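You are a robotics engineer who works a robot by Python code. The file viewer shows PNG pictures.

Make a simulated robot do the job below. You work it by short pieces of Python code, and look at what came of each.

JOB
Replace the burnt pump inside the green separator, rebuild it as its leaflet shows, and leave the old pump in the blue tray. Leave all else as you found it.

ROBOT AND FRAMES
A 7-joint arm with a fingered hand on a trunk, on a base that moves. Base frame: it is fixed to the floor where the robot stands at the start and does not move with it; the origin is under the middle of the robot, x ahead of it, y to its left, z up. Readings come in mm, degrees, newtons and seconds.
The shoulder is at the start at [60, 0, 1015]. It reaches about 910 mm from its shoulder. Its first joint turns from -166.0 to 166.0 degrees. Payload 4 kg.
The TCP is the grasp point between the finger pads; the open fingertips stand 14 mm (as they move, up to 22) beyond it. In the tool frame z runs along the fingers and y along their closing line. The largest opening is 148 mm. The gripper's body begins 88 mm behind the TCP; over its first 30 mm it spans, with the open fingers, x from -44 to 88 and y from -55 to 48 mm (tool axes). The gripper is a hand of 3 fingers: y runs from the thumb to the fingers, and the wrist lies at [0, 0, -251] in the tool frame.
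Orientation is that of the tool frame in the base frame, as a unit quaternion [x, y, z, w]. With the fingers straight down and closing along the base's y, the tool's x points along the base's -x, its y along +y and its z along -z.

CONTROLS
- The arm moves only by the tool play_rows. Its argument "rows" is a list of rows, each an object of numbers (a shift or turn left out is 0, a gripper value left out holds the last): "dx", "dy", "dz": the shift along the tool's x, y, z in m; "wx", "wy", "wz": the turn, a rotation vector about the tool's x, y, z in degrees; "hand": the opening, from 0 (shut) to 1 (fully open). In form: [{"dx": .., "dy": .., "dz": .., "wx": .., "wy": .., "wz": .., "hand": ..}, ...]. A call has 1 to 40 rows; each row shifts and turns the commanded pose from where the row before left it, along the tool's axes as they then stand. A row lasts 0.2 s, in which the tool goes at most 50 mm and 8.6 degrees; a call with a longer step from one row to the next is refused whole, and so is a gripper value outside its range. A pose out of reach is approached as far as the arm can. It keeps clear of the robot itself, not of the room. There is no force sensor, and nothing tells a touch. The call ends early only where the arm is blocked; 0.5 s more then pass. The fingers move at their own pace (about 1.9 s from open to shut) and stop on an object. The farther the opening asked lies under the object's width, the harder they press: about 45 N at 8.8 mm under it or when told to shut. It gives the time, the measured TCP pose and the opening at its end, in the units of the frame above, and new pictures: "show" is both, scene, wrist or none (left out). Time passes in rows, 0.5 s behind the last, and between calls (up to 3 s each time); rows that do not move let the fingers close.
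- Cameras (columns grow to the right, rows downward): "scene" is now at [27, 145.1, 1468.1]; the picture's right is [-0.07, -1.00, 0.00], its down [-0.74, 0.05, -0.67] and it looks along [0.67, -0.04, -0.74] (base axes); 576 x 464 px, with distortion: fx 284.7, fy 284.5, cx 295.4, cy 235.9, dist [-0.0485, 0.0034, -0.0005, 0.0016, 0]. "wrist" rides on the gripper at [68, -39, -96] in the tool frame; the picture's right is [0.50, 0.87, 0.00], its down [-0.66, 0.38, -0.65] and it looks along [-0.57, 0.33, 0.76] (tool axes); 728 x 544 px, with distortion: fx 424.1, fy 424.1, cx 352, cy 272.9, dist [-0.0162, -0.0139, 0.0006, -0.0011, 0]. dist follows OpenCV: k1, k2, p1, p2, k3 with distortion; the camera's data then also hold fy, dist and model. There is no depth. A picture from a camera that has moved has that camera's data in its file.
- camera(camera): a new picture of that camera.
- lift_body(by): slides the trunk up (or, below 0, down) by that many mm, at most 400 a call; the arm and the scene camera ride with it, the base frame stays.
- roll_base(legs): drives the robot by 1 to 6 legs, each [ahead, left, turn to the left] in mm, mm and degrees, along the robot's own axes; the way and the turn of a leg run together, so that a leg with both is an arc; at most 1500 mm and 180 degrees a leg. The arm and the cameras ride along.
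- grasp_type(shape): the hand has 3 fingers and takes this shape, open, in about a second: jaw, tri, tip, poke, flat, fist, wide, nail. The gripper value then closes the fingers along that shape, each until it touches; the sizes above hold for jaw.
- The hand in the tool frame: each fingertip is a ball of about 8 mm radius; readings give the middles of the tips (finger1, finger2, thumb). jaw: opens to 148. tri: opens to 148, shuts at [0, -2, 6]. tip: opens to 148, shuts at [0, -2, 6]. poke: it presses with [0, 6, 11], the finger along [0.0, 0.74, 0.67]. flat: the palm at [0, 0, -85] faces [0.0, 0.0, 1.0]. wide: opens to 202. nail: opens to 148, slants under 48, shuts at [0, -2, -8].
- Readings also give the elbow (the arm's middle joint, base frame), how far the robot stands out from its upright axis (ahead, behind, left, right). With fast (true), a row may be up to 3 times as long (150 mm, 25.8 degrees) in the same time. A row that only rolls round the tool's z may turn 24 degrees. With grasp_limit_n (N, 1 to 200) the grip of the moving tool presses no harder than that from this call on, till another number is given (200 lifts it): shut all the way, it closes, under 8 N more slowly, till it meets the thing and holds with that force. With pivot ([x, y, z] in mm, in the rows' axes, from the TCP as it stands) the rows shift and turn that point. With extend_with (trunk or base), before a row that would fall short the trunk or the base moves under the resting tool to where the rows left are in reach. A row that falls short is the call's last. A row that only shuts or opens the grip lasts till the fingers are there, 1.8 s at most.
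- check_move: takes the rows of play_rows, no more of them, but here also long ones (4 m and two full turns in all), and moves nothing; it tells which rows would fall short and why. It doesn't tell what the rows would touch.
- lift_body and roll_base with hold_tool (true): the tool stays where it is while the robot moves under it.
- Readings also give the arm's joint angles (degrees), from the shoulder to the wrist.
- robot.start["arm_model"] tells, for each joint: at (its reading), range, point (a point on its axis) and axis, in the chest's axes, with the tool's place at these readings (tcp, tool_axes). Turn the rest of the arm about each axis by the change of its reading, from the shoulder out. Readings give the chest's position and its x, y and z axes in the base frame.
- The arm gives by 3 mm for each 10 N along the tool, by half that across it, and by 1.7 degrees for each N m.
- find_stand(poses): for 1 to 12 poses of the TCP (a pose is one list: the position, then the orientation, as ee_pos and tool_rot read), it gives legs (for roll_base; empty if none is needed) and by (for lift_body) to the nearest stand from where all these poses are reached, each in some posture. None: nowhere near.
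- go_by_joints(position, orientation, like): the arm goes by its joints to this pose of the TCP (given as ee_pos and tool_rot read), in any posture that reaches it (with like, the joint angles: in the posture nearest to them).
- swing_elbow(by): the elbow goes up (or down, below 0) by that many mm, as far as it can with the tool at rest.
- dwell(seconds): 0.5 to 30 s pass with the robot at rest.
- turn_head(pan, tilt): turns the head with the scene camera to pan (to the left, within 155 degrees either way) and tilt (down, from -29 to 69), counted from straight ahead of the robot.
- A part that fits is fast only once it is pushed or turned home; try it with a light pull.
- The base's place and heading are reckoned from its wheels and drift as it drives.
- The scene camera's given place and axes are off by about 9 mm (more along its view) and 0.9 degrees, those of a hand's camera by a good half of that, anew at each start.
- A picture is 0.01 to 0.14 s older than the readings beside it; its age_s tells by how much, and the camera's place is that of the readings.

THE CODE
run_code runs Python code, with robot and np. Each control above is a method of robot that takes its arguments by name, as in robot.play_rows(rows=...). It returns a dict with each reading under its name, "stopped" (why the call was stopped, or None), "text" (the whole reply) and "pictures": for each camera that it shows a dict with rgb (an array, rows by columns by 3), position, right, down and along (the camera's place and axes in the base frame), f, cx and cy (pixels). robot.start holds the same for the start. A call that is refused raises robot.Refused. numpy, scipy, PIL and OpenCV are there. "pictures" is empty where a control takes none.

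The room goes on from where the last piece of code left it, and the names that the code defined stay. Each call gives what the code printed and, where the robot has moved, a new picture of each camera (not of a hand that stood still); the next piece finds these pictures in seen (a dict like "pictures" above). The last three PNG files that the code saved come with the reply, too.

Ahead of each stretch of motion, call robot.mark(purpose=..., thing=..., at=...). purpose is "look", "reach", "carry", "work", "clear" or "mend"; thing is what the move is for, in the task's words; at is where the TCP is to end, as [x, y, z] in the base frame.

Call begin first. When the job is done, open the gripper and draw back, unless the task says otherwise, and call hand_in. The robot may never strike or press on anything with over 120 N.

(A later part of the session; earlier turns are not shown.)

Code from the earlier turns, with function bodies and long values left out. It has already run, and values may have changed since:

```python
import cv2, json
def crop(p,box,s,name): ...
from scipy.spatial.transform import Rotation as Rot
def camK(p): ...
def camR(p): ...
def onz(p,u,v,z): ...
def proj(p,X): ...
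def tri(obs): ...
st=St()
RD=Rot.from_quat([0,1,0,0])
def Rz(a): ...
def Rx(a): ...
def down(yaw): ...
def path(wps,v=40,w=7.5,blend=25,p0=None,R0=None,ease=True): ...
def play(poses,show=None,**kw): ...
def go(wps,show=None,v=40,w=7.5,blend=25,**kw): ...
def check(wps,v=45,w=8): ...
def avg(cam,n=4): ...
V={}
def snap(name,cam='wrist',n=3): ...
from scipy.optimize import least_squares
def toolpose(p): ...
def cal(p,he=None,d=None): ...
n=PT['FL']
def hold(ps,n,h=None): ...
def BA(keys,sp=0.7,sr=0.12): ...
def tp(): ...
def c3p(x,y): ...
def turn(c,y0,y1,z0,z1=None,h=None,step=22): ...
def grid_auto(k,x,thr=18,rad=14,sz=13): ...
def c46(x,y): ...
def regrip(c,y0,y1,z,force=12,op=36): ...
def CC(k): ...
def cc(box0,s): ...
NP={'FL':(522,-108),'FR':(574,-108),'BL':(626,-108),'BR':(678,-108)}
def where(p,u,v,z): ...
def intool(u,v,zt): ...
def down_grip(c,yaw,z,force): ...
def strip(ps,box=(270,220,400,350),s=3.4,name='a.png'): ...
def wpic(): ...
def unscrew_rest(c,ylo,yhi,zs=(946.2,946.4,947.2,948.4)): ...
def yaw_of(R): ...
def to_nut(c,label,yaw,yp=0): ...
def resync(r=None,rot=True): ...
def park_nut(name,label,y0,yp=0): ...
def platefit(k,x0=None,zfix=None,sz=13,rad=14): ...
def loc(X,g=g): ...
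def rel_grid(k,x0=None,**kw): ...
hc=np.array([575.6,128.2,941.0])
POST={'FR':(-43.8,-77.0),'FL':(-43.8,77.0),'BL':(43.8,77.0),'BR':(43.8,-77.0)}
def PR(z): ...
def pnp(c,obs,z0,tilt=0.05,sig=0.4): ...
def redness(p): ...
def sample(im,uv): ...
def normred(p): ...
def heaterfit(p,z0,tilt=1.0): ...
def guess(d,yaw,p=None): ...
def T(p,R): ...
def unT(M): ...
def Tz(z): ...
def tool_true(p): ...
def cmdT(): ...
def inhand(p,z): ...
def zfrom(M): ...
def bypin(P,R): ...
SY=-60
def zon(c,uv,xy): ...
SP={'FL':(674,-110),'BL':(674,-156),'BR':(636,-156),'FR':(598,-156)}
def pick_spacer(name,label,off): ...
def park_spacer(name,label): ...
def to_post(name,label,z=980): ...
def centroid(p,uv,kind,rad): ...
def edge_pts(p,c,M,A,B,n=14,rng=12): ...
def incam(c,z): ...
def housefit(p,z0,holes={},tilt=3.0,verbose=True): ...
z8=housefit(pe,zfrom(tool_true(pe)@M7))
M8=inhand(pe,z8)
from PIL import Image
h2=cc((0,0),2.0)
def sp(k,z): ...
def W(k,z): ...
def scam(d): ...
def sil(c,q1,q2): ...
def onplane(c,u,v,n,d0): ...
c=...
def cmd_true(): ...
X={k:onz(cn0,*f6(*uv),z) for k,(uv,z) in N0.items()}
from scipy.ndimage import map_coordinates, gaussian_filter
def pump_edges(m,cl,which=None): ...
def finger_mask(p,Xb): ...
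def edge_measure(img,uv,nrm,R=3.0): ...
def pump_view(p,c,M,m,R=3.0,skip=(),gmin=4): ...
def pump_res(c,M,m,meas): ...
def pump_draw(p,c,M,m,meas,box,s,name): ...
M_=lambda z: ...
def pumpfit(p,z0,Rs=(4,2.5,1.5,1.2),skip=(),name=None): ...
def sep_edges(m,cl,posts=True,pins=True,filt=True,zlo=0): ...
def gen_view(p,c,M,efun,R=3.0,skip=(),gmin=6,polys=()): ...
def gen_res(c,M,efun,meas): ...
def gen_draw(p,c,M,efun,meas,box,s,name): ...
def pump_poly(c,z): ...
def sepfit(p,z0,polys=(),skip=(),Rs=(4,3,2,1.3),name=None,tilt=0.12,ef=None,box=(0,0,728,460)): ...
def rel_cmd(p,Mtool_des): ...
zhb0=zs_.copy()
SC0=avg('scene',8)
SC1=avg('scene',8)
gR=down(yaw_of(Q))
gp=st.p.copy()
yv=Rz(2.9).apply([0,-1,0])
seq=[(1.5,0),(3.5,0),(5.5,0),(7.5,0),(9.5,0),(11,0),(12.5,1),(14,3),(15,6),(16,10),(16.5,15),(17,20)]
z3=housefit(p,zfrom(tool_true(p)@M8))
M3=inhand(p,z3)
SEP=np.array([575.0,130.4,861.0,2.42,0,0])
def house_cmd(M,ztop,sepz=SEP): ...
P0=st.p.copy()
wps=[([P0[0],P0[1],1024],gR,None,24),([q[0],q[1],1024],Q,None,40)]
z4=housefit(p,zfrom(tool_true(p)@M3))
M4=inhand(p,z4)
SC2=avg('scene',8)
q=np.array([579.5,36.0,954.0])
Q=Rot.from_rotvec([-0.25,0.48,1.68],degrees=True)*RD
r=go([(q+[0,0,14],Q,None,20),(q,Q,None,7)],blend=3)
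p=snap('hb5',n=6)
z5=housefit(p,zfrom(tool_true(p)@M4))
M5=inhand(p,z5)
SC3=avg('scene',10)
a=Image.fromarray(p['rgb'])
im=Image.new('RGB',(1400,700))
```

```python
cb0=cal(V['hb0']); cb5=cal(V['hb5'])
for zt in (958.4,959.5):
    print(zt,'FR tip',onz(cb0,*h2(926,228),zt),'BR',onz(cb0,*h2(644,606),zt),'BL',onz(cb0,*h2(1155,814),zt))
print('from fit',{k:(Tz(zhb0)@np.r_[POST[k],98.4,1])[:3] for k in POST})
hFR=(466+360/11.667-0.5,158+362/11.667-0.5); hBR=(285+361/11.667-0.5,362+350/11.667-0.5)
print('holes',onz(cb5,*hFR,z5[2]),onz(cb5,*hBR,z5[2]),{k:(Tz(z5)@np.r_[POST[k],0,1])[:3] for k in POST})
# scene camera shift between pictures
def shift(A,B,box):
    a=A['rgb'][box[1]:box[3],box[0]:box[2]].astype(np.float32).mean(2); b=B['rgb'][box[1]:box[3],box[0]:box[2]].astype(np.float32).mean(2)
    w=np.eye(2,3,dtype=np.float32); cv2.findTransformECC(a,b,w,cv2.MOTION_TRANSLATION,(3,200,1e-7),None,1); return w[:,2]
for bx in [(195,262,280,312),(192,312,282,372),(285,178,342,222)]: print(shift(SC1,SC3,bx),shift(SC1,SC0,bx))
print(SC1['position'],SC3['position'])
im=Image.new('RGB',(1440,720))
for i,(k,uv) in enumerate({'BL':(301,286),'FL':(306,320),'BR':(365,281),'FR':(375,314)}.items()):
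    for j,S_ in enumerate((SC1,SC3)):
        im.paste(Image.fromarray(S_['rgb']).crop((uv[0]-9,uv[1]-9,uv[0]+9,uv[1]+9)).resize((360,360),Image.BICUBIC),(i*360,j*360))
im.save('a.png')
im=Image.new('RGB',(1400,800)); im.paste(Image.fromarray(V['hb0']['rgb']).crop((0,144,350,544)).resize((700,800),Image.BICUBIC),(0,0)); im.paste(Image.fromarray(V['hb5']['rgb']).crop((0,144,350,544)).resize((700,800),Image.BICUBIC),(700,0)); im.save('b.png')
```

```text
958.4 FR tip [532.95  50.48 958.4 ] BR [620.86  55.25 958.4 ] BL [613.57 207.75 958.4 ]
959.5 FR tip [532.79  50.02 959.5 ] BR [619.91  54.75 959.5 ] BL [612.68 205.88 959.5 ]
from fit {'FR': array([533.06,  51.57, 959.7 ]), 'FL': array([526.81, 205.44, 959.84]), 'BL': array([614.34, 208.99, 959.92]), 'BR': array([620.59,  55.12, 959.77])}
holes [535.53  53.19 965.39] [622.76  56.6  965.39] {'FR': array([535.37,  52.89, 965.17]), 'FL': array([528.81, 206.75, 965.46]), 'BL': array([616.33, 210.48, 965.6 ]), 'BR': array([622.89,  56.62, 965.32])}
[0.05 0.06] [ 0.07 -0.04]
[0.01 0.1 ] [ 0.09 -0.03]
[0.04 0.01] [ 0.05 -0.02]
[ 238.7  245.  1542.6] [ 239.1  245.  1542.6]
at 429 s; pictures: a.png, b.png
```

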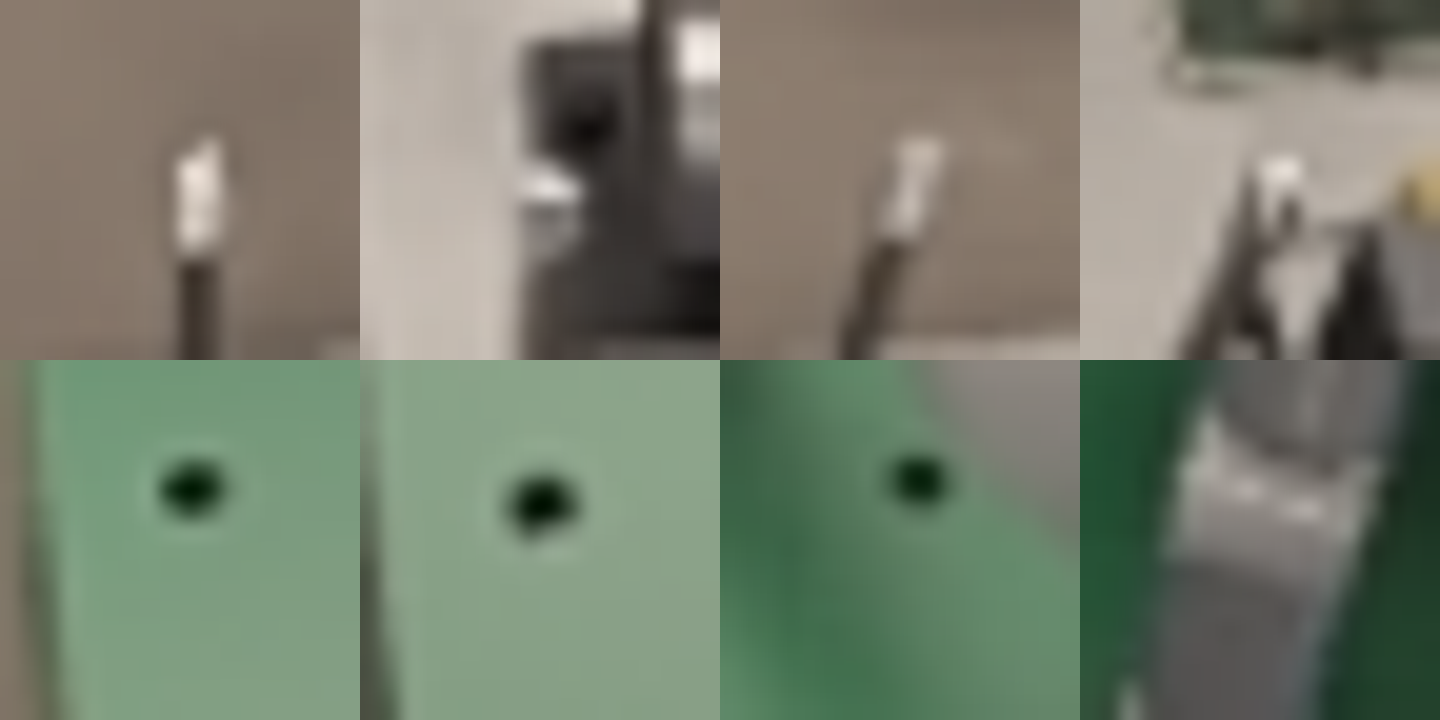

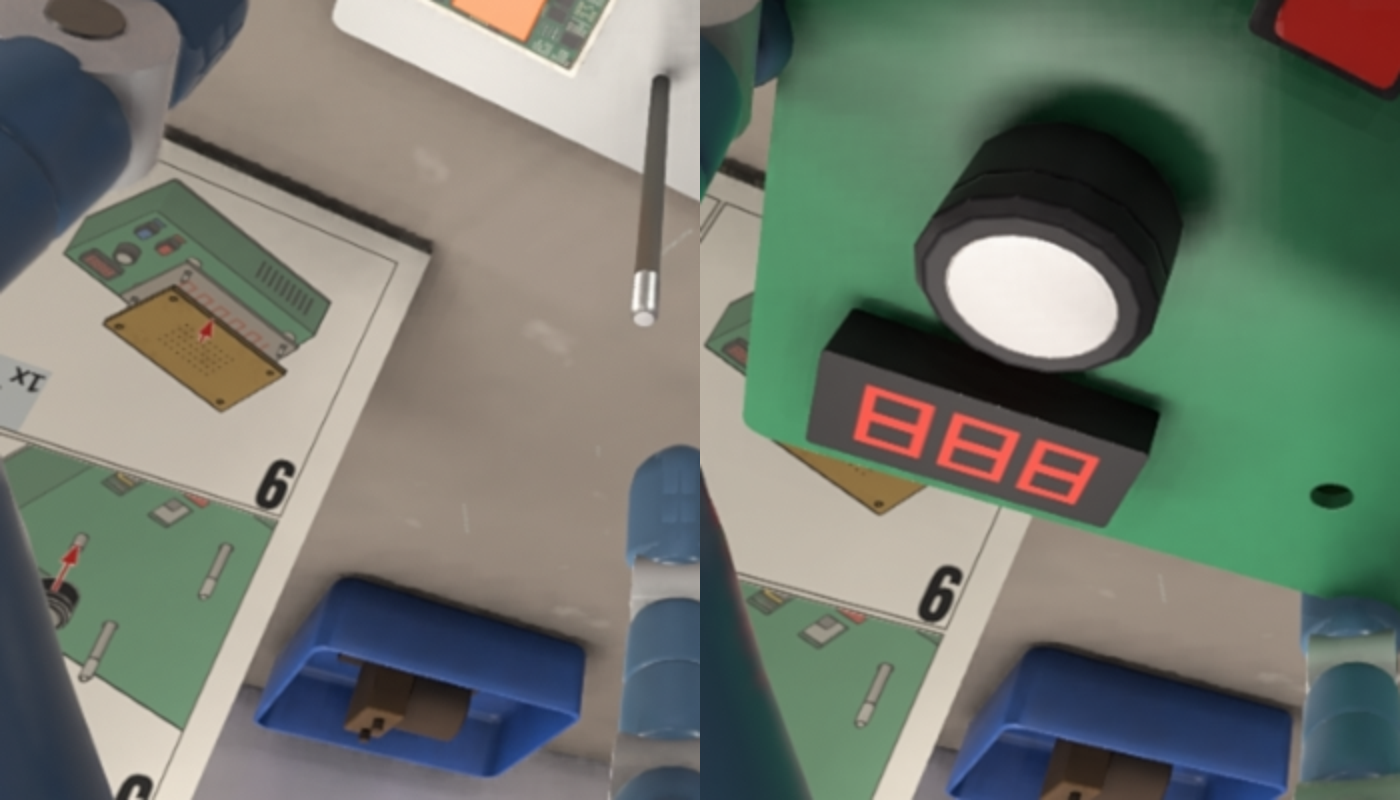

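```python
def sc_px(c0,xy): return (c0[0]-9+xy[0]/20-0.5,c0[1]-9+xy[1]/20-0.5)
C0={'BL':(301,286),'FL':(306,320),'BR':(365,281)}
tips={'BL':(199,160),'FL':(191,182),'BR':(203,157)}; hol={'BL':(192,130),'FL':(182,143),'BR':(199,120)}
for k in C0:
    a=onz(SC1,*sc_px(C0[k],tips[k]),958.8); b=onz(SC1,*(np.array(sc_px(C0[k],hol[k]))-[0.03,0.07]),965.6); print(k,(b-a)[:2])
# leaflet plane by photometric alignment: camera offset of hb5 relative to hb0
def gray(p): return gaussian_filter(p['rgb'].astype(float).mean(2),0.8)
def rays(c,uv):
    q=cv2.undistortPoints(uv.reshape(-1,1,2).astype(float),camK(c),np.array(c['dist'],float))[:,0]; return np.c_[q,np.ones(len(q))]@camR(c).T
LP=[tri([(cb0,*h2(x0,y0+288)),(cb5,*h2(x1-700,y1+288))]) for (x0,y0),(x1,y1) in [((221,410),(880,514)),((273,485),(939,593)),((206,598),(861,722)),((170,512),(826,630))]]
print(LP)
print('leaflet foot',onz(cb0,*h2(431,532),850.5),onz(cb0,*h2(170,415),850.5), onz(cb5,*h2(22,447),850.5),onz(cb5,*h2(64,465),850.5))
print('scratch',onz(cb0,*h2(466,806),850.5),onz(cb5,*h2(462,876),850.5))
print('table edge',onz(cb0,*h2(1280,0),850.5),onz(cb0,*h2(1456,170),850.5))
crop(V['hb5'],(620,0,728,60),10,'a.png'); crop(V['hb0'],(620,0,728,90),10,'b.png')
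```

```text
BL [0.15 1.  ]
FL [1.55 1.1 ]
BR [1.16 1.58]
[(array([755.22, -11.57, 919.62]), [0.6, 0.6]), (array([768.2 ,  10.75, 929.61]), [0.6, 0.6]), (array([786.87,   6.71, 958.77]), [0.1, 0.1]), (array([775.25, -11.43, 943.36]), [0.9, 0.9])]
leaflet foot [724.    23.59 850.5 ] [723.63 -63.82 850.5 ] [725.33 -90.16 850.5 ] [725.64 -79.05 850.5 ]
scratch [877.04 101.63 850.5 ] [877.75 102.39 850.5 ]
table edge [461.65 128.77 850.5 ] [457.1  203.81 850.5 ]
at 429 s; pictures: a.png, b.png
```

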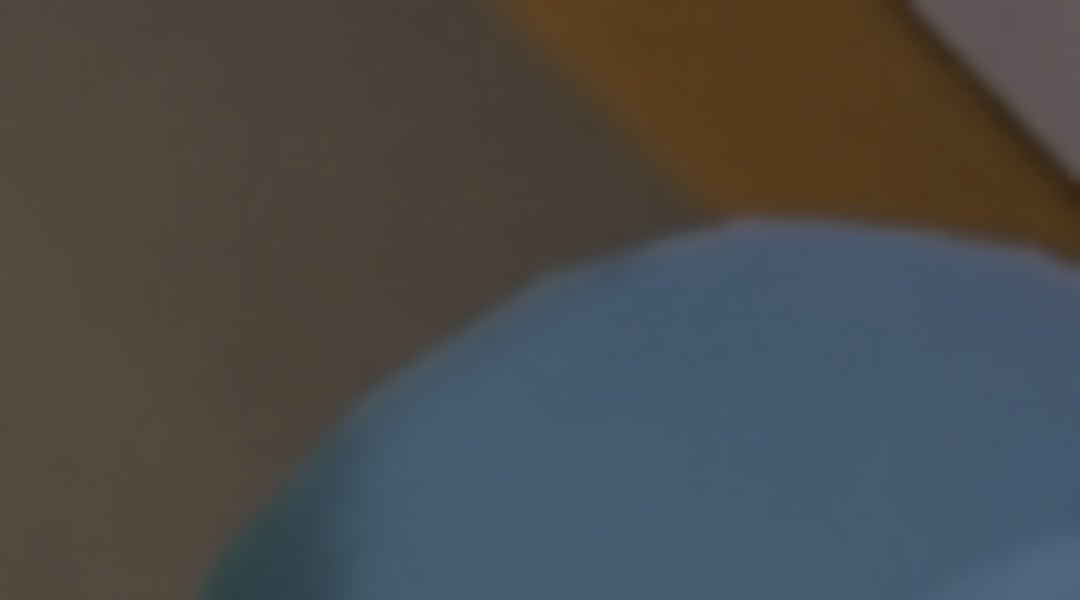

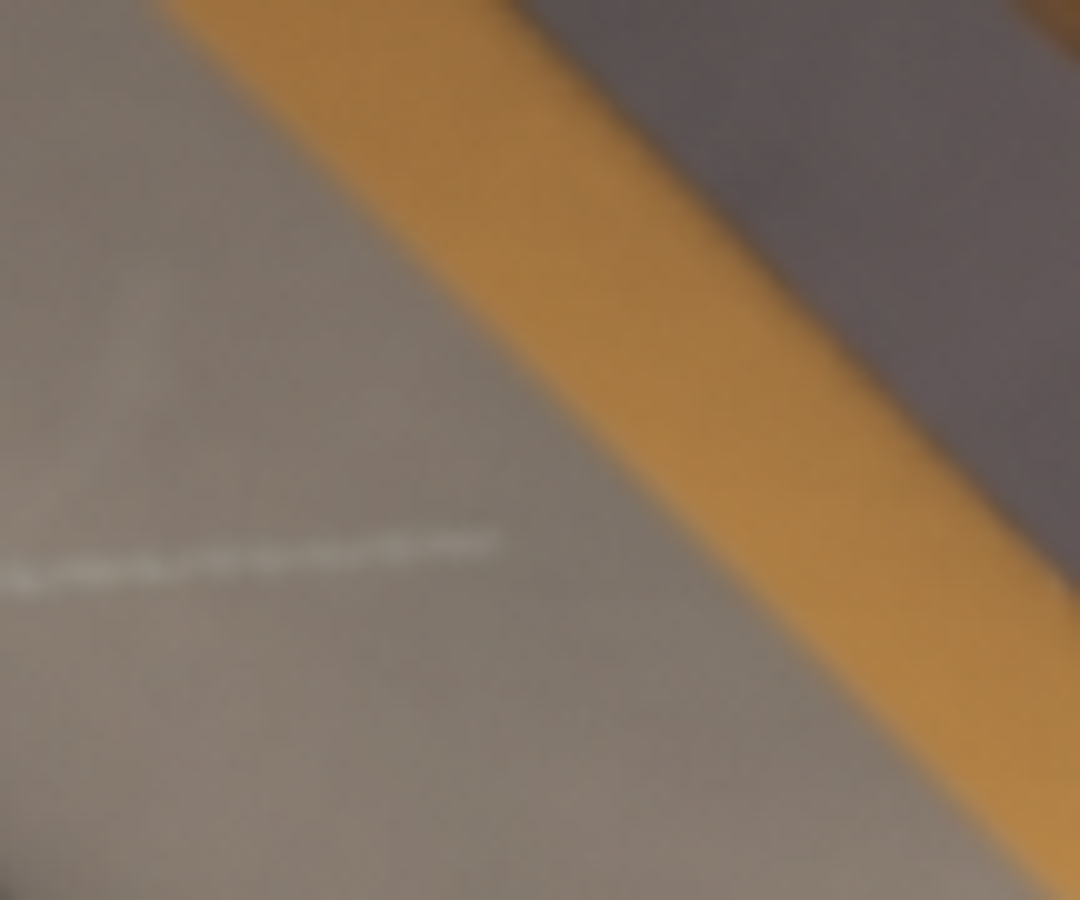

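```python
robot.mark(purpose='work',thing='green housing',at=[578,35,910])
P0=st.p.copy()+[-1.1,-1.1,0]; Q=st.R
r=play([(P0+[0,0,-dz],Q,None) for dz in (0.5,2,4,6.5,9,11)]); print(r['fingertips'])
p=snap('hb6',n=4); z6=housefit(p,zfrom(tool_true(p)@M5)); M6=inhand(p,z6); print(toolpose(p)[0])
S_=avg('scene',6); crop(S_,(270,245,450,365),7,'a.png')
```

```text
t 430.2 pos [579.2, 34.3, 944.3] err [ 0.8 -0.6  1.3] rot err [-0.09 -0.14  0.15] w 157.2 J [16.2, 7.1, 4.5, 133.0, -1.5, 40.2, -102.2]  
[[79.2, 38.2, -0.7], [-80.0, 38.6, -1.1], [0.5, -75.4, 5.1]]
house [573.99 129.39 954.43   2.4    0.05  -0.05] sd [0.17 0.03 0.23 0.05 0.06 0.1 ] n 5 19 rms 1.02
  in hand [  1.33  94.87 -12.24] [ 0.47 -0.42  0.76]
[577.96  34.51 942.88]
at 430 s; pictures: scene, wrist, a.png
```

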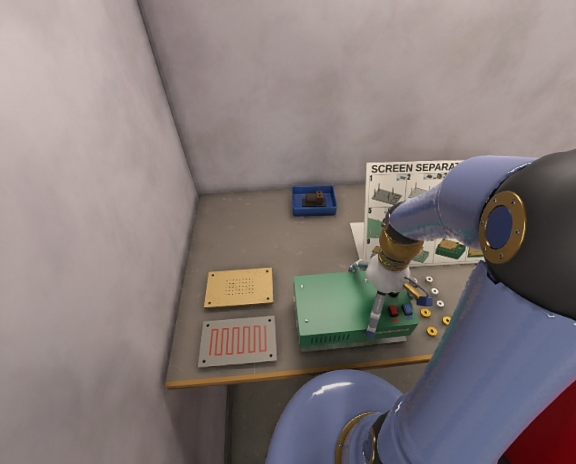

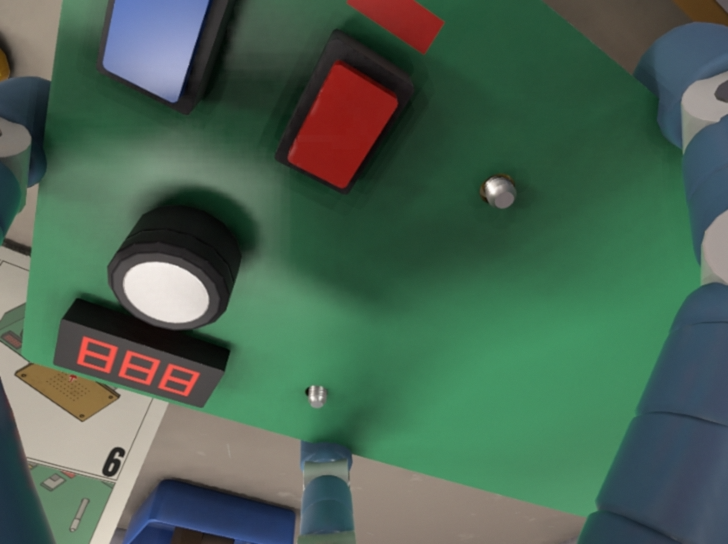

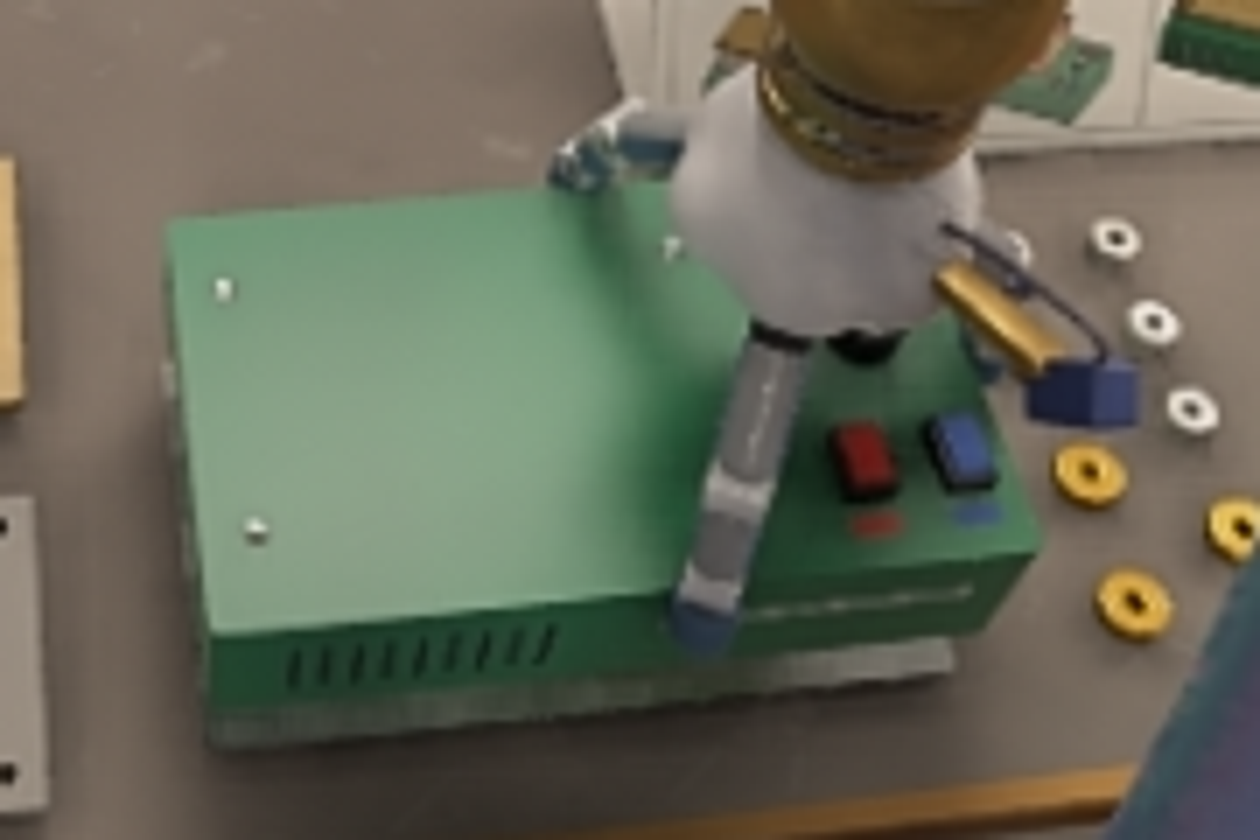

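```python
P0=st.p.copy()+[0,0.3,0]; Q=st.R
r=play([(np.array([P0[0],P0[1],z]),Q,None) for z in (939,932,925,919,914.5,911.5,909.5,908)]); print(r['fingertips'])
p=snap('hb7',n=4); z7=housefit(p,zfrom(tool_true(p)@M6)); M7=inhand(p,z7); print(toolpose(p)[0])
S_=avg('scene',6); crop(S_,(270,245,450,365),7,'a.png')
```

```text
t 432.0 pos [578.0, 35.2, 909.2] err [-0.4  0.   1.2] rot err [ 0.03 -0.25  0.15] w 157.2 J [16.0, 12.0, 4.3, 134.7, -2.1, 33.5, -101.7]  
[[79.2, 38.2, -0.7], [-80.0, 38.6, -1.1], [-0.3, -74.9, 5.4]]
house [574.78 128.61 921.77   2.42   0.18  -0.23] sd [0.15 0.03 0.2  0.04 0.05 0.09] n 5 21 rms 0.81
  in hand [  1.25  95.   -12.64] [ 0.47 -0.48  0.8 ]
[578.66  33.62 909.61]
at 432 s; pictures: scene, wrist, a.png
```

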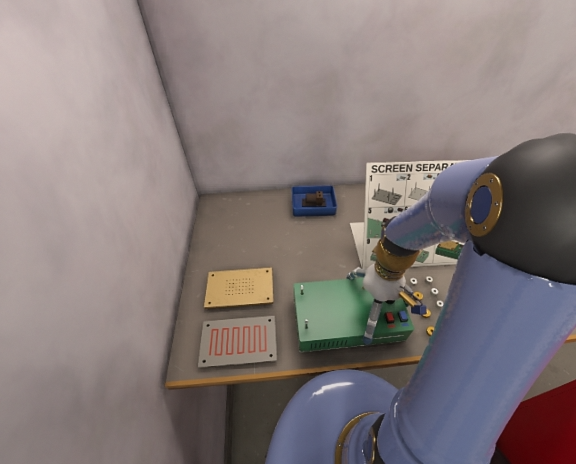

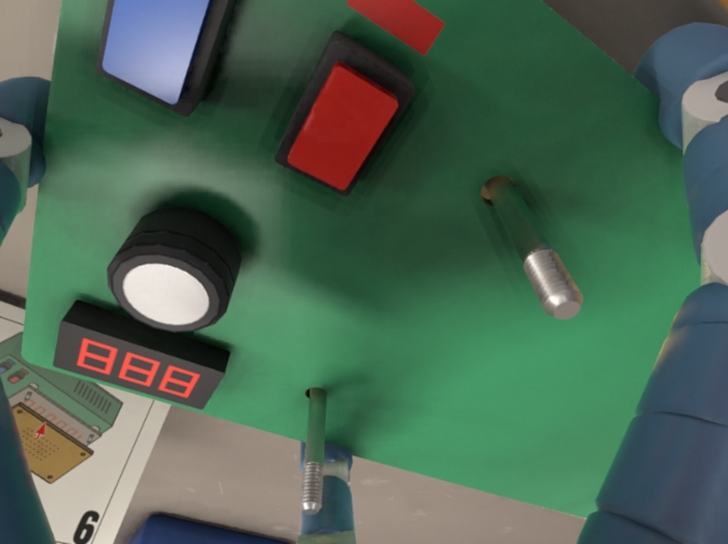

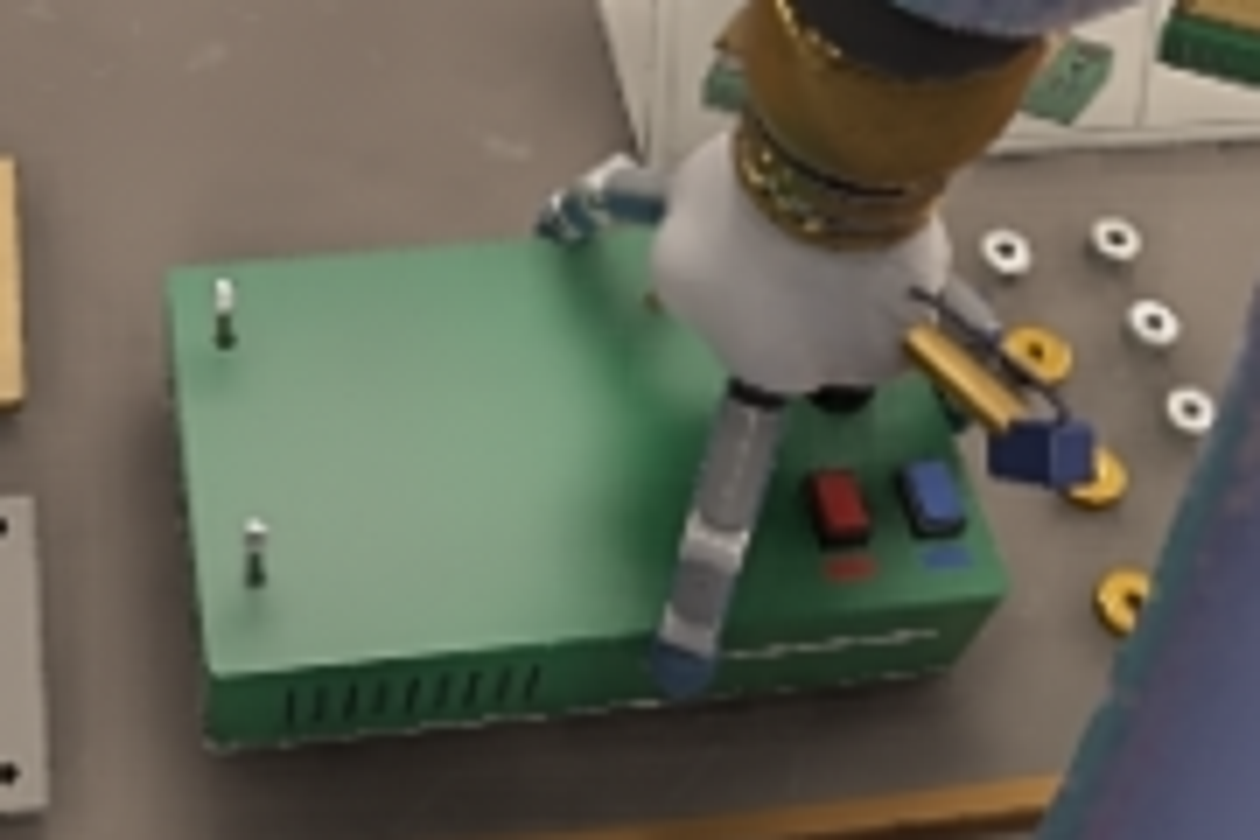

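```python
robot.mark(purpose='clear',thing='green housing',at=[579,35,985])
r=play([(st.p+[0,0,0.7],st.R,178/202)]*1+[(st.p+[0,0,1.2],st.R,178/202)]*2); print(r['fingertips'])
p=snap('hb8',n=3); z8b=housefit(p,z7); inhand(p,z8b)
print(SP,NP,SY)
for k in ['relsFL','relsBL','relsBR','relsFR','sgFL','slFL']: print(k,toolpose(V[k])[0],V[k]['tips'])
im=Image.new('RGB',(1456,1088))
for i,k in enumerate(['sgFL','slFL','relsFL','relsFR']): im.paste(Image.fromarray(V[k]['rgb']),((i%2)*728,(i//2)*544))
im.save('a.png')
```

```text
t 433.9 pos [578.1, 35.0, 908.8] err [-0.3 -0.2 -0.4] rot err [ 0.14 -0.02  0.04] w 180.2 J [15.8, 12.4, 4.3, 134.5, -2.3, 33.7, -101.4]  
[[85.4, 49.0, -3.8], [-85.6, 49.3, -4.9], [0.0, -95.5, -3.7]]
house [574.81 128.66 922.38   2.32   0.19  -0.26] sd [0.08 0.03 0.12 0.04 0.04 0.07] n 5 26 rms 0.91
  in hand [  1.26  94.47 -14.04] [ 0.46 -0.89  0.73]
{'FL': (674, -110), 'BL': (674, -156), 'BR': (636, -156), 'FR': (598, -156)} {'FL': (522, -108), 'FR': (574, -108), 'BL': (548, -156), 'BR': (626, -108)} -60
relsFL [ 672.74 -111.52  866.37] [[19.4, 11.6, 6.5], [-20.1, 10.5, 5.5], [-0.3, -23.2, 5.5]]
relsBL [ 671.29 -157.19  866.59] [[20.2, 10.9, 5.3], [-20.3, 11.0, 5.6], [-0.4, -22.5, 5.7]]
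relsBR [ 633.38 -157.4   866.6 ] [[19.6, 10.7, 5.8], [-19.0, 10.3, 5.3], [0.2, -23.8, 6.1]]
relsFR [ 595.73 -159.22  867.35] [[19.7, 11.0, 6.4], [-19.8, 11.1, 6.2], [0.2, -22.2, 6.5]]
sgFL [530.3  204.03 937.52] [[11.9, 7.2, 4.8], [-10.9, 7.2, 5.1], [-0.1, -15.1, 4.6]]
slFL [529.62 203.73 983.15] [[11.9, 7.2, 4.8], [-11.4, 7.3, 5.5], [-0.1, -15.1, 4.6]]
at 434 s; pictures: scene, wrist, a.png
```

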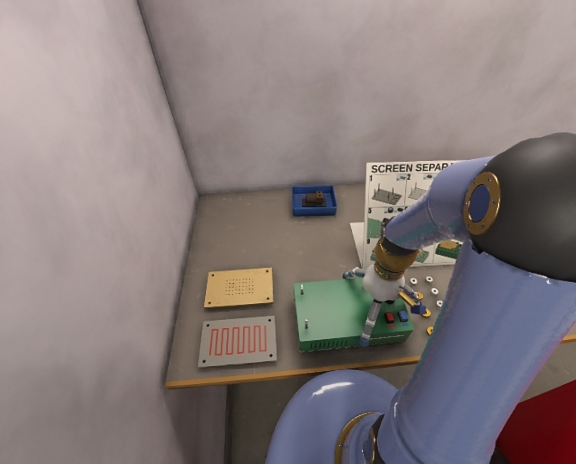

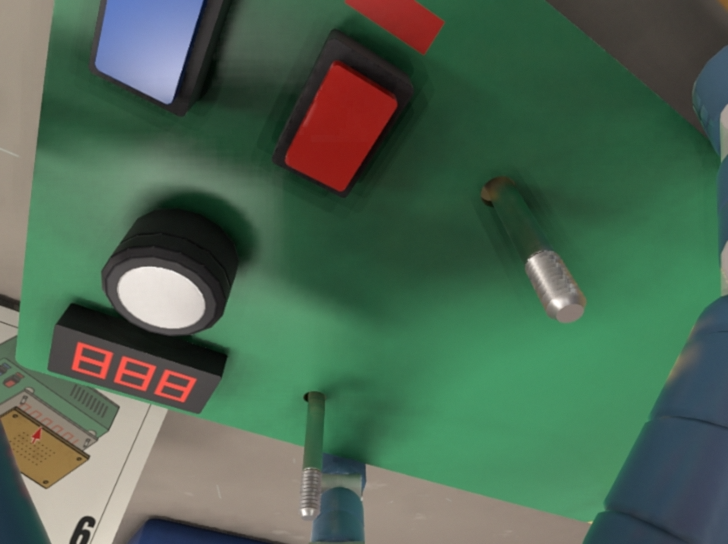

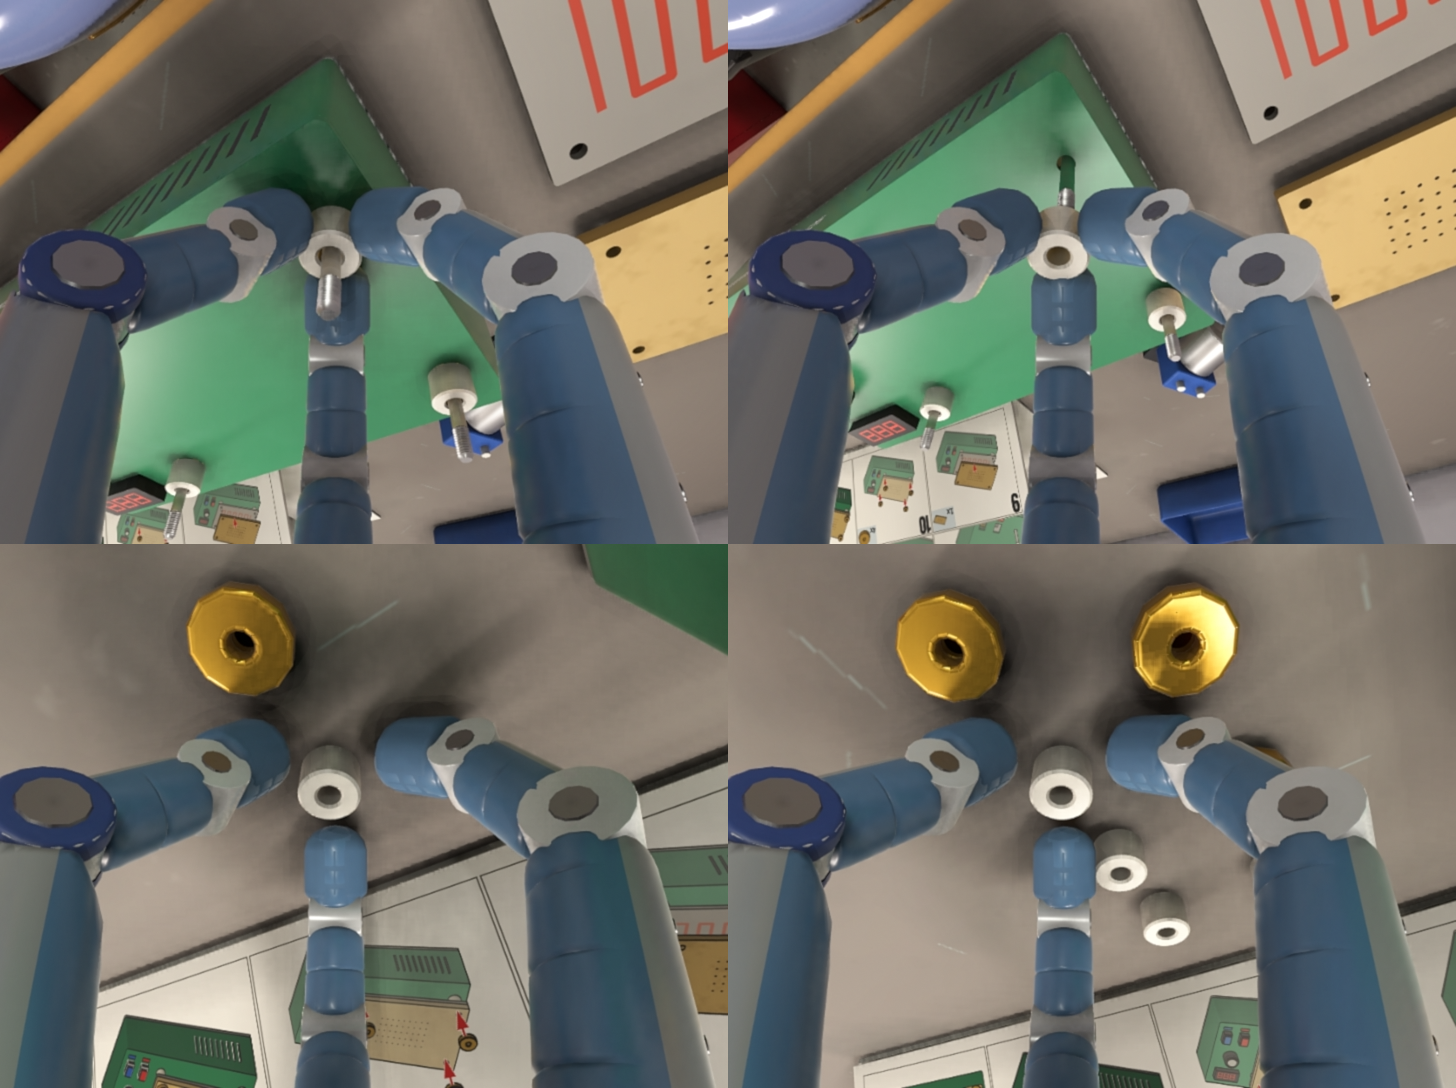

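```python
def ring_edges(cl,r,ri,h,sides=True):
    P=[];Tn=[];L=[]; az=np.arctan2(-cl[1],-cl[0])
    for a in az+np.radians(np.linspace(-85,85,16)): P.append([r*np.cos(a),r*np.sin(a),0]);Tn.append([-np.sin(a),np.cos(a),0]);L.append('out')
    for a in az+np.radians(np.linspace(-170,170,20)): P.append([ri*np.cos(a),ri*np.sin(a),0]);Tn.append([-np.sin(a),np.cos(a),0]);L.append('in')
    return np.array(P),np.array(Tn),np.array(L)
def hole_px(p,uv,rad=22,dark=0.62):
    """centre of the dark hole in a bright ring near uv"""
    g=gaussian_filter(p['rgb'].astype(float).mean(2),0.7); u,v=int(round(uv[0])),int(round(uv[1])); W=rad+28
    sub=g[max(v-W,0):v+W,max(u-W,0):u+W]; u0,v0=max(u-W,0),max(v-W,0)
    from scipy.ndimage import label, binary_fill_holes
    best=None
    for th in np.percentile(sub,99)*np.array([0.8,0.75,0.7,0.85]):
        m=sub>th; holes=binary_fill_holes(m)&~m; lab,n=label(holes)
        for i in range(1,n+1):
            yy,xx=np.nonzero(lab==i)
            if len(xx)>60:
                c=np.array([xx.mean()+u0,yy.mean()+v0]); d=np.linalg.norm(c-uv)
                if d<rad and (best is None or d<best[0]): best=(d,c,len(xx))
        if best: break
    return best[1],best[2]
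for k in ['relsFL','relsFR','slFL','slBL','slBR','slFR']:
    c_,n_=hole_px(V[k],np.array([331,254.])); print(k,c_,n_,intool(*c_,2.3))
SPt={'FL':(673,-111),'BL':(672,-157),'BR':(634,-157),'FR':(596.5,-158)}
robot.mark(purpose='reach',thing='spacer',at=[596.5,-158,866])
P0=st.p.copy(); q=SPt['FR']; RSp=down(SY)
wps=[([P0[0],P0[1],988],down(0),None,22),([q[0],q[1]+25,988],down(SY+8),30/202,30),([q[0],q[1],950],RSp,None,24),([q[0],q[1],890],RSp,None,20)]
check(wps)
r=play(path(wps,w=7,blend=22)); print(r['fingertips'])
p=snap('sq0'); c=cal(p); uv=proj(c,[*q,864])[0]; hc,n=hole_px(p,uv); X=onz(c,*hc,864); print(uv,hc,n,X,X-toolpose(p)[0])
```

```text
relsFL [327.41 252.15] 528 [ 0.06 -1.29  2.3 ]
relsFR [331.64 252.03] 537 [ 0.71 -0.28  2.3 ]
slFL [328.99 256.89] 543 [-1.22 -0.08  2.3 ]
slBL [331.65 253.94] 498 [0.11 0.06 2.3 ]
Traceback (most recent call last):
  File "code139", line 22, in <module>
    c_,n_=hole_px(V[k],np.array([331,254.])); print(k,c_,n_,intool(*c_,2.3))
          ~~~~~~~^^^^^^^^^^^^^^^^^^^^^^^^^^^
  File "code139", line 20, in hole_px
    return best[1],best[2]
           ~~~~^^^
TypeError: 'NoneType' object is not subscriptable
at 434 s; pictures: none, as the robot has not moved
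```

```python
def ringfit(p,X0,r=9.0,ri=4.0,rng=5,free_z=False,name=None,bright=True):
    c=cal(p); img=gaussian_filter(p['rgb'].astype(float),(0.6,0.6,0)); X=np.array(X0,float)
    cl=c['position']-X; P,Tn,L=ring_edges(cl,r,ri,0); N=np.c_[Tn[:,1],-Tn[:,0],0*Tn[:,0]]; sg=np.where(L=='out',1,-1)
    def score(d):
        a=proj(c,X+d+P-0.7*N*sg[:,None]); b=proj(c,X+d+P+0.7*N*sg[:,None])
        f=lambda u:np.stack([map_coordinates(img[...,k],[u[:,1],u[:,0]],order=1,mode='nearest') for k in range(3)],1)
        dd=(f(a)-f(b)); return np.clip(dd.mean(1),-40,60).sum() if bright else np.clip(np.linalg.norm(dd,axis=1),0,50).sum()
    G=np.arange(-rng,rng+.1,0.5); best=max(((score(np.array([a,b,0])),a,b) for a in G for b in G)); X[:2]+=best[1:]
    ef=lambda cl:ring_edges(cl,r,ri,0); z0=X[2]
    pp=dict(p); pp['tips']=[[300,0,0]]
    for R in (2.5,1.5,1.3):
        ms_=gen_view(pp,c,T(X,Rz(0)),ef,R=R)
        s=least_squares(lambda q:np.r_[gen_res(c,T(q,Rz(0)),ef,ms_)/0.3,(q[2]-z0)/(3 if free_z else 0.01)],X,loss='cauchy',f_scale=2); X=s.x
    e=gen_res(c,T(X,Rz(0)),ef,ms_); 
    if name:
        u,v=proj(c,X)[0].astype(int); gen_draw(p,c,T(X,Rz(0)),ef,ms_,(u-70,v-80,u+70,v+60),5,name)
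    return X,np.median(np.abs(e))
def held_ring(p,zt=2.3,**kw):
    Tt=tool_true(p); X,e=ringfit(p,(Tt@[0,0,zt,1])[:3],rng=3,**kw); return X,(np.linalg.inv(Tt)@np.r_[X,1])[:3],e
for k in ['relsFL','relsFR','slFL','slBL','slBR','slFR']:
    print(k,held_ring(V[k])[1:],held_ring(V[k],free_z=True,name='a.png')[1:])
SPt={'FL':(673,-111),'BL':(672,-157),'BR':(634,-157),'FR':(596.5,-158)}
robot.mark(purpose='reach',thing='spacer',at=[596.5,-158,866])
P0=st.p.copy(); q=SPt['FR']; RSp=down(SY)
wps=[([P0[0],P0[1],988],down(0),None,22),([q[0],q[1]+25,988],down(SY+8),30/202,30),([q[0],q[1],950],RSp,None,24),([q[0],q[1],890],RSp,None,20)]
check(wps)
r=play(path(wps,w=7,blend=22)); print(r['fingertips'])
p=snap('sq0'); X,e=ringfit(p,[*q,864],name='b.png'); print(X,e,X-toolpose(p)[0])
```

```text
relsFL (array([ 0.04, -1.15,  2.3 ]), np.float64(0.6648760481964238)) (array([-2.2 , -0.07,  5.61]), np.float64(0.4027136175905835))
relsFR (array([ 1.04, -0.22,  2.3 ]), np.float64(0.8915218545204913)) (array([-1.63,  0.99,  5.54]), np.float64(0.46105091097454864))
slFL (array([-1.16, -0.17,  2.3 ]), np.float64(0.6555561338292665)) (array([-3.47,  0.96,  5.6 ]), np.float64(0.5482150969707926))
slBL (array([0.52, 0.27, 2.3 ]), np.float64(1.061504716777156)) (array([-3.45,  1.85,  7.32]), np.float64(0.5596399277653488))
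slBR (array([-0.42,  1.  ,  2.3 ]), np.float64(0.8453300037522529)) (array([-2.19,  1.95,  4.55]), np.float64(0.7227322863841372))
slFR (array([-0.15,  0.17,  2.3 ]), np.float64(0.33278831790815006)) (array([-0.81,  0.48,  3.17]), np.float64(0.3557160408271565))
every row is in reach
fingertips at the last pose, as now bent (base frame): [[596.0, -60.0, 895.0], [682.0, -207.0, 896.0], [513.0, -206.0, 895.0]]
t 437.8 pos [596.1, -156.1, 889.5] err [-0.4  1.9 -0.5] rot err [ 0.17  0.3  -0.  ] w 30.6 J [30.4, 27.5, -9.7, 114.4, 6.9, 38.9, -74.4]  
[[18.3, 10.2, 4.8], [-17.9, 10.3, 5.4], [-0.1, -21.6, 5.3]]
[ 594.06 -157.62  864.  ] 1.0745935709918868 [ -2.07   1.21 -25.43]
at 438 s; pictures: scene, wrist, a.png, b.png
```

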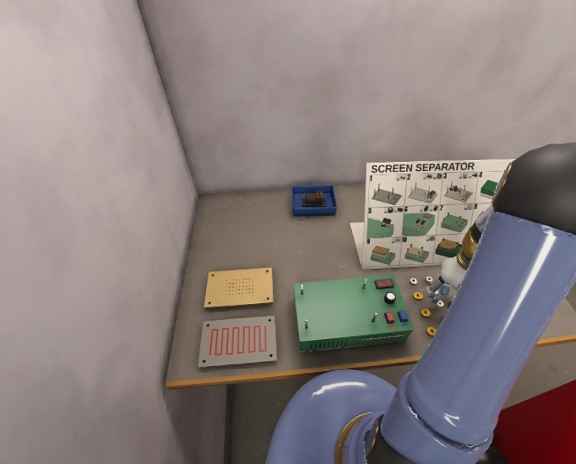

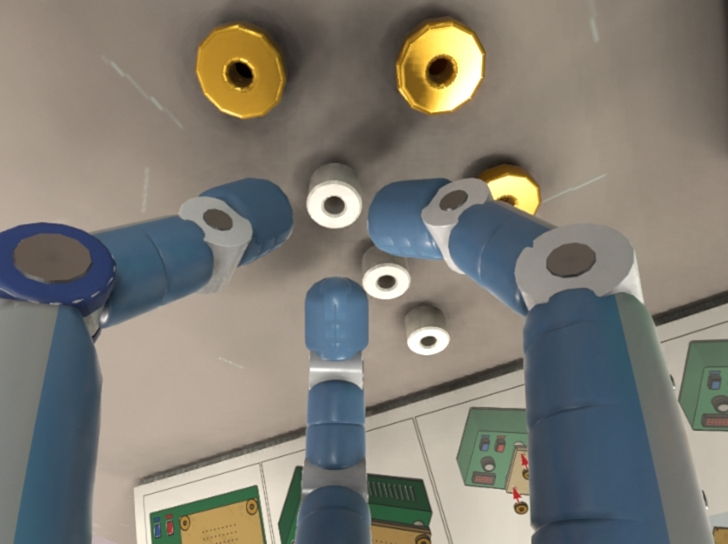

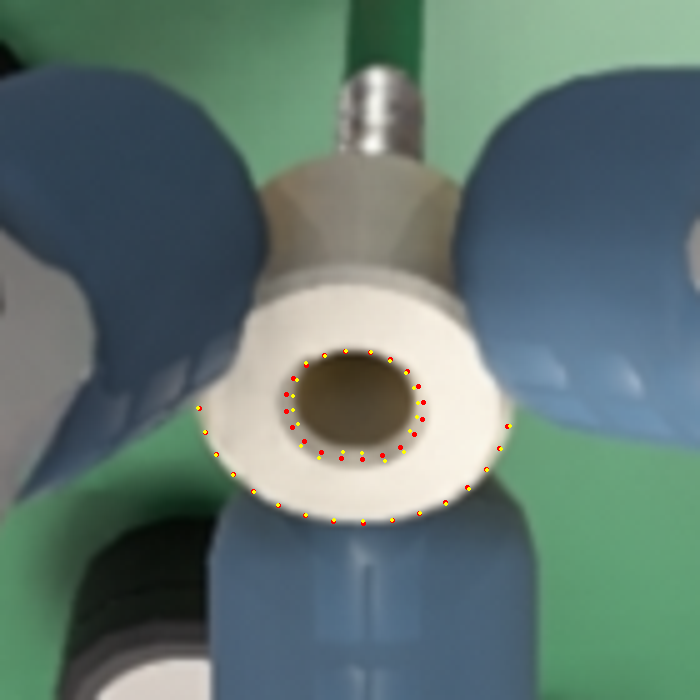

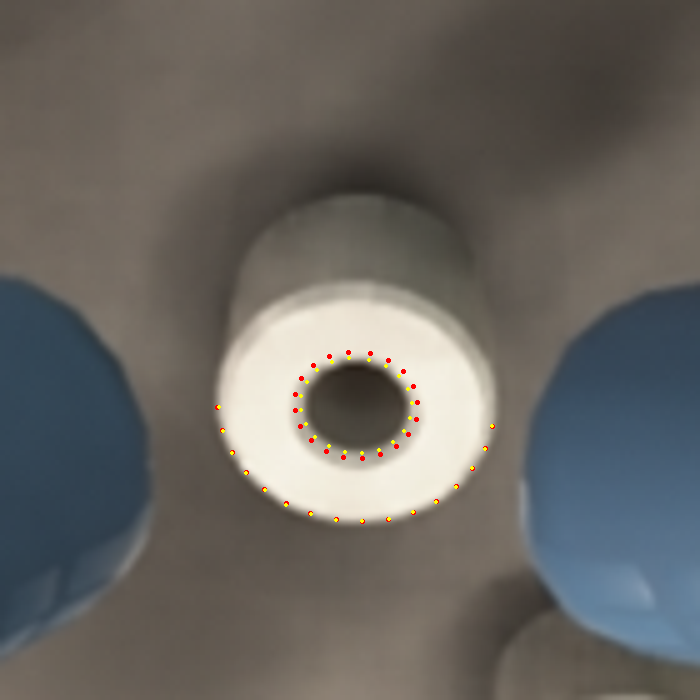

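```python
SEP=np.array([574.7,129.6,860.4,2.38,0,0]); ZTIP=958.6
def post_xy(k): return (Tz(SEP)@np.r_[POST[k],0,1])[:2]
def tip_edges(cl,L=11):
    P=[];Tn=[];Lb=[]; r=2.85; v=-cl[:2]/np.linalg.norm(cl[:2]); k=r/np.linalg.norm(cl[:2])
    for sg in(-1,1):
        q=r*(sg*np.array([-v[1],v[0]])*np.sqrt(1-k*k)-v*k)
        for z in np.linspace(-L,-2,8): P.append([q[0],q[1],z]);Tn.append([0,0,1.]);Lb.append('s')
    az=np.arctan2(v[1],v[0])
    for a in az+np.radians(np.linspace(-70,70,11)): P.append([r*np.cos(a),r*np.sin(a),-1.0]);Tn.append([-np.sin(a),np.cos(a),0]);Lb.append('a')
    return np.array(P),np.array(Tn),np.array(Lb)
def tipfit(p,X0,rng=4,name=None,L=11):
    c=cal(p); X=np.array(X0,float); img=gaussian_filter(p['rgb'].astype(float),(0.6,0.6,0)); ef=lambda cl:tip_edges(cl,L)
    gr=img[...,1]-0.5*(img[...,0]+img[...,2]); gr=gr/(img.mean(2)+10)
    P,Tn,Lb=ef(c['position']-X); N=P*[1,1,0]/2.85
    def score(d):
        f=lambda u:map_coordinates(gr,[u[:,1],u[:,0]],order=1,mode='nearest')
        return (f(proj(c,X+d+P+0.6*N))-f(proj(c,X+d+P-0.6*N))).sum()
    G=np.arange(-rng,rng+.1,0.4); best=max(((score(np.array([a,b,0])),a,b) for a in G for b in G)); X[:2]+=best[1:]
    pp=dict(p); pp['tips']=[[300,0,0]]
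    for R in (1.5,1.3):
        ms_=gen_view(pp,c,T(X,Rz(0)),ef,R=R)
        X[:2]=least_squares(lambda q:gen_res(c,T(np.r_[q,X[2]],Rz(0)),ef,ms_)/0.3,X[:2],loss='cauchy',f_scale=2).x
    e=gen_res(c,T(X,Rz(0)),ef,ms_)
    if name:
        u,v=proj(c,X)[0].astype(int); gen_draw(p,c,T(X,Rz(0)),ef,ms_,(u-60,v-55,u+60,v+115),5,name)
    return X,np.median(np.abs(e))
def spacer_up(name,off,zt=866.0):
    g=np.array([st.p[0]+off[0],st.p[1]+off[1],zt]); robot.mark(purpose='reach',thing='spacer',at=g.tolist())
    play(path([(g+[0,0,10],RSp,None,10),(g,RSp,None,7)],blend=2))
    r=play(hold(hold([],1,0.0),1),grasp_limit_n=7); print('  tips',r['fingertips'])
    c=post_xy(name); robot.mark(purpose='carry',thing='spacer',at=[c[0],c[1],937.5])
    wps=[([g[0],g[1]+3,975],RSp,None,32),([g[0]+0.25*(c[0]-g[0]),g[1]+50,1002],RSp,None,36),([c[0],c[1]-25,1002],RSp,None,44),([c[0],c[1],996],RSp,None,16)]
    r=play(path(wps,blend=30)); print('  tips',r['fingertips'])
    p=snap('sh'+name); Xs,ts,e=held_ring(p,ri=3.5); Xt,e2=tipfit(p,[*c,ZTIP],name='a.png'); print('  spacer in hand',ts,e,'tip',Xt,e2,'tip - spacer',(Xt-Xs)[:2])
    return (Xt-Xs)[:2]
d=spacer_up('FR',(X-toolpose(p)[0])[:2]*0.8)
```

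```text
t 438.9 pos [594.7, -157.1, 865.7] err [-0.14 -0.07 -0.3 ] rot err [ 0.17  0.3  -0.  ] w 30.9 J [31.1, 30.3, -9.0, 115.4, 7.6, 35.2, -75.1]  
t 440.3 pos [594.7, -157.0, 866.1] err [-0.14  0.03  0.1 ] rot err [ 0.11  0.2  -0.  ] w 14.1 J [31.1, 30.2, -9.0, 115.5, 7.6, 35.2, -75.1]  
  tips [[12.0, 7.9, 5.9], [-14.4, 8.2, 5.0], [-0.4, -13.0, 6.0]]
t 443.0 pos [534.2, 50.6, 996.9] err [ 0.06 -0.25  0.9 ] rot err [-0.14  0.21  0.16] w 14.1 J [12.3, -7.0, 1.7, 137.0, 0.1, 50.1, -40.7]  
  tips [[12.0, 7.9, 5.9], [-14.4, 8.2, 5.0], [-0.4, -13.0, 6.0]]
  spacer in hand [-1.06  2.31  2.29] 0.1920652548846717 tip [534.57  51.48 958.6 ] 0.2952622962444216 tip - spacer [-0.93 -0.25]
at 443 s; pictures: scene, wrist, a.png
```

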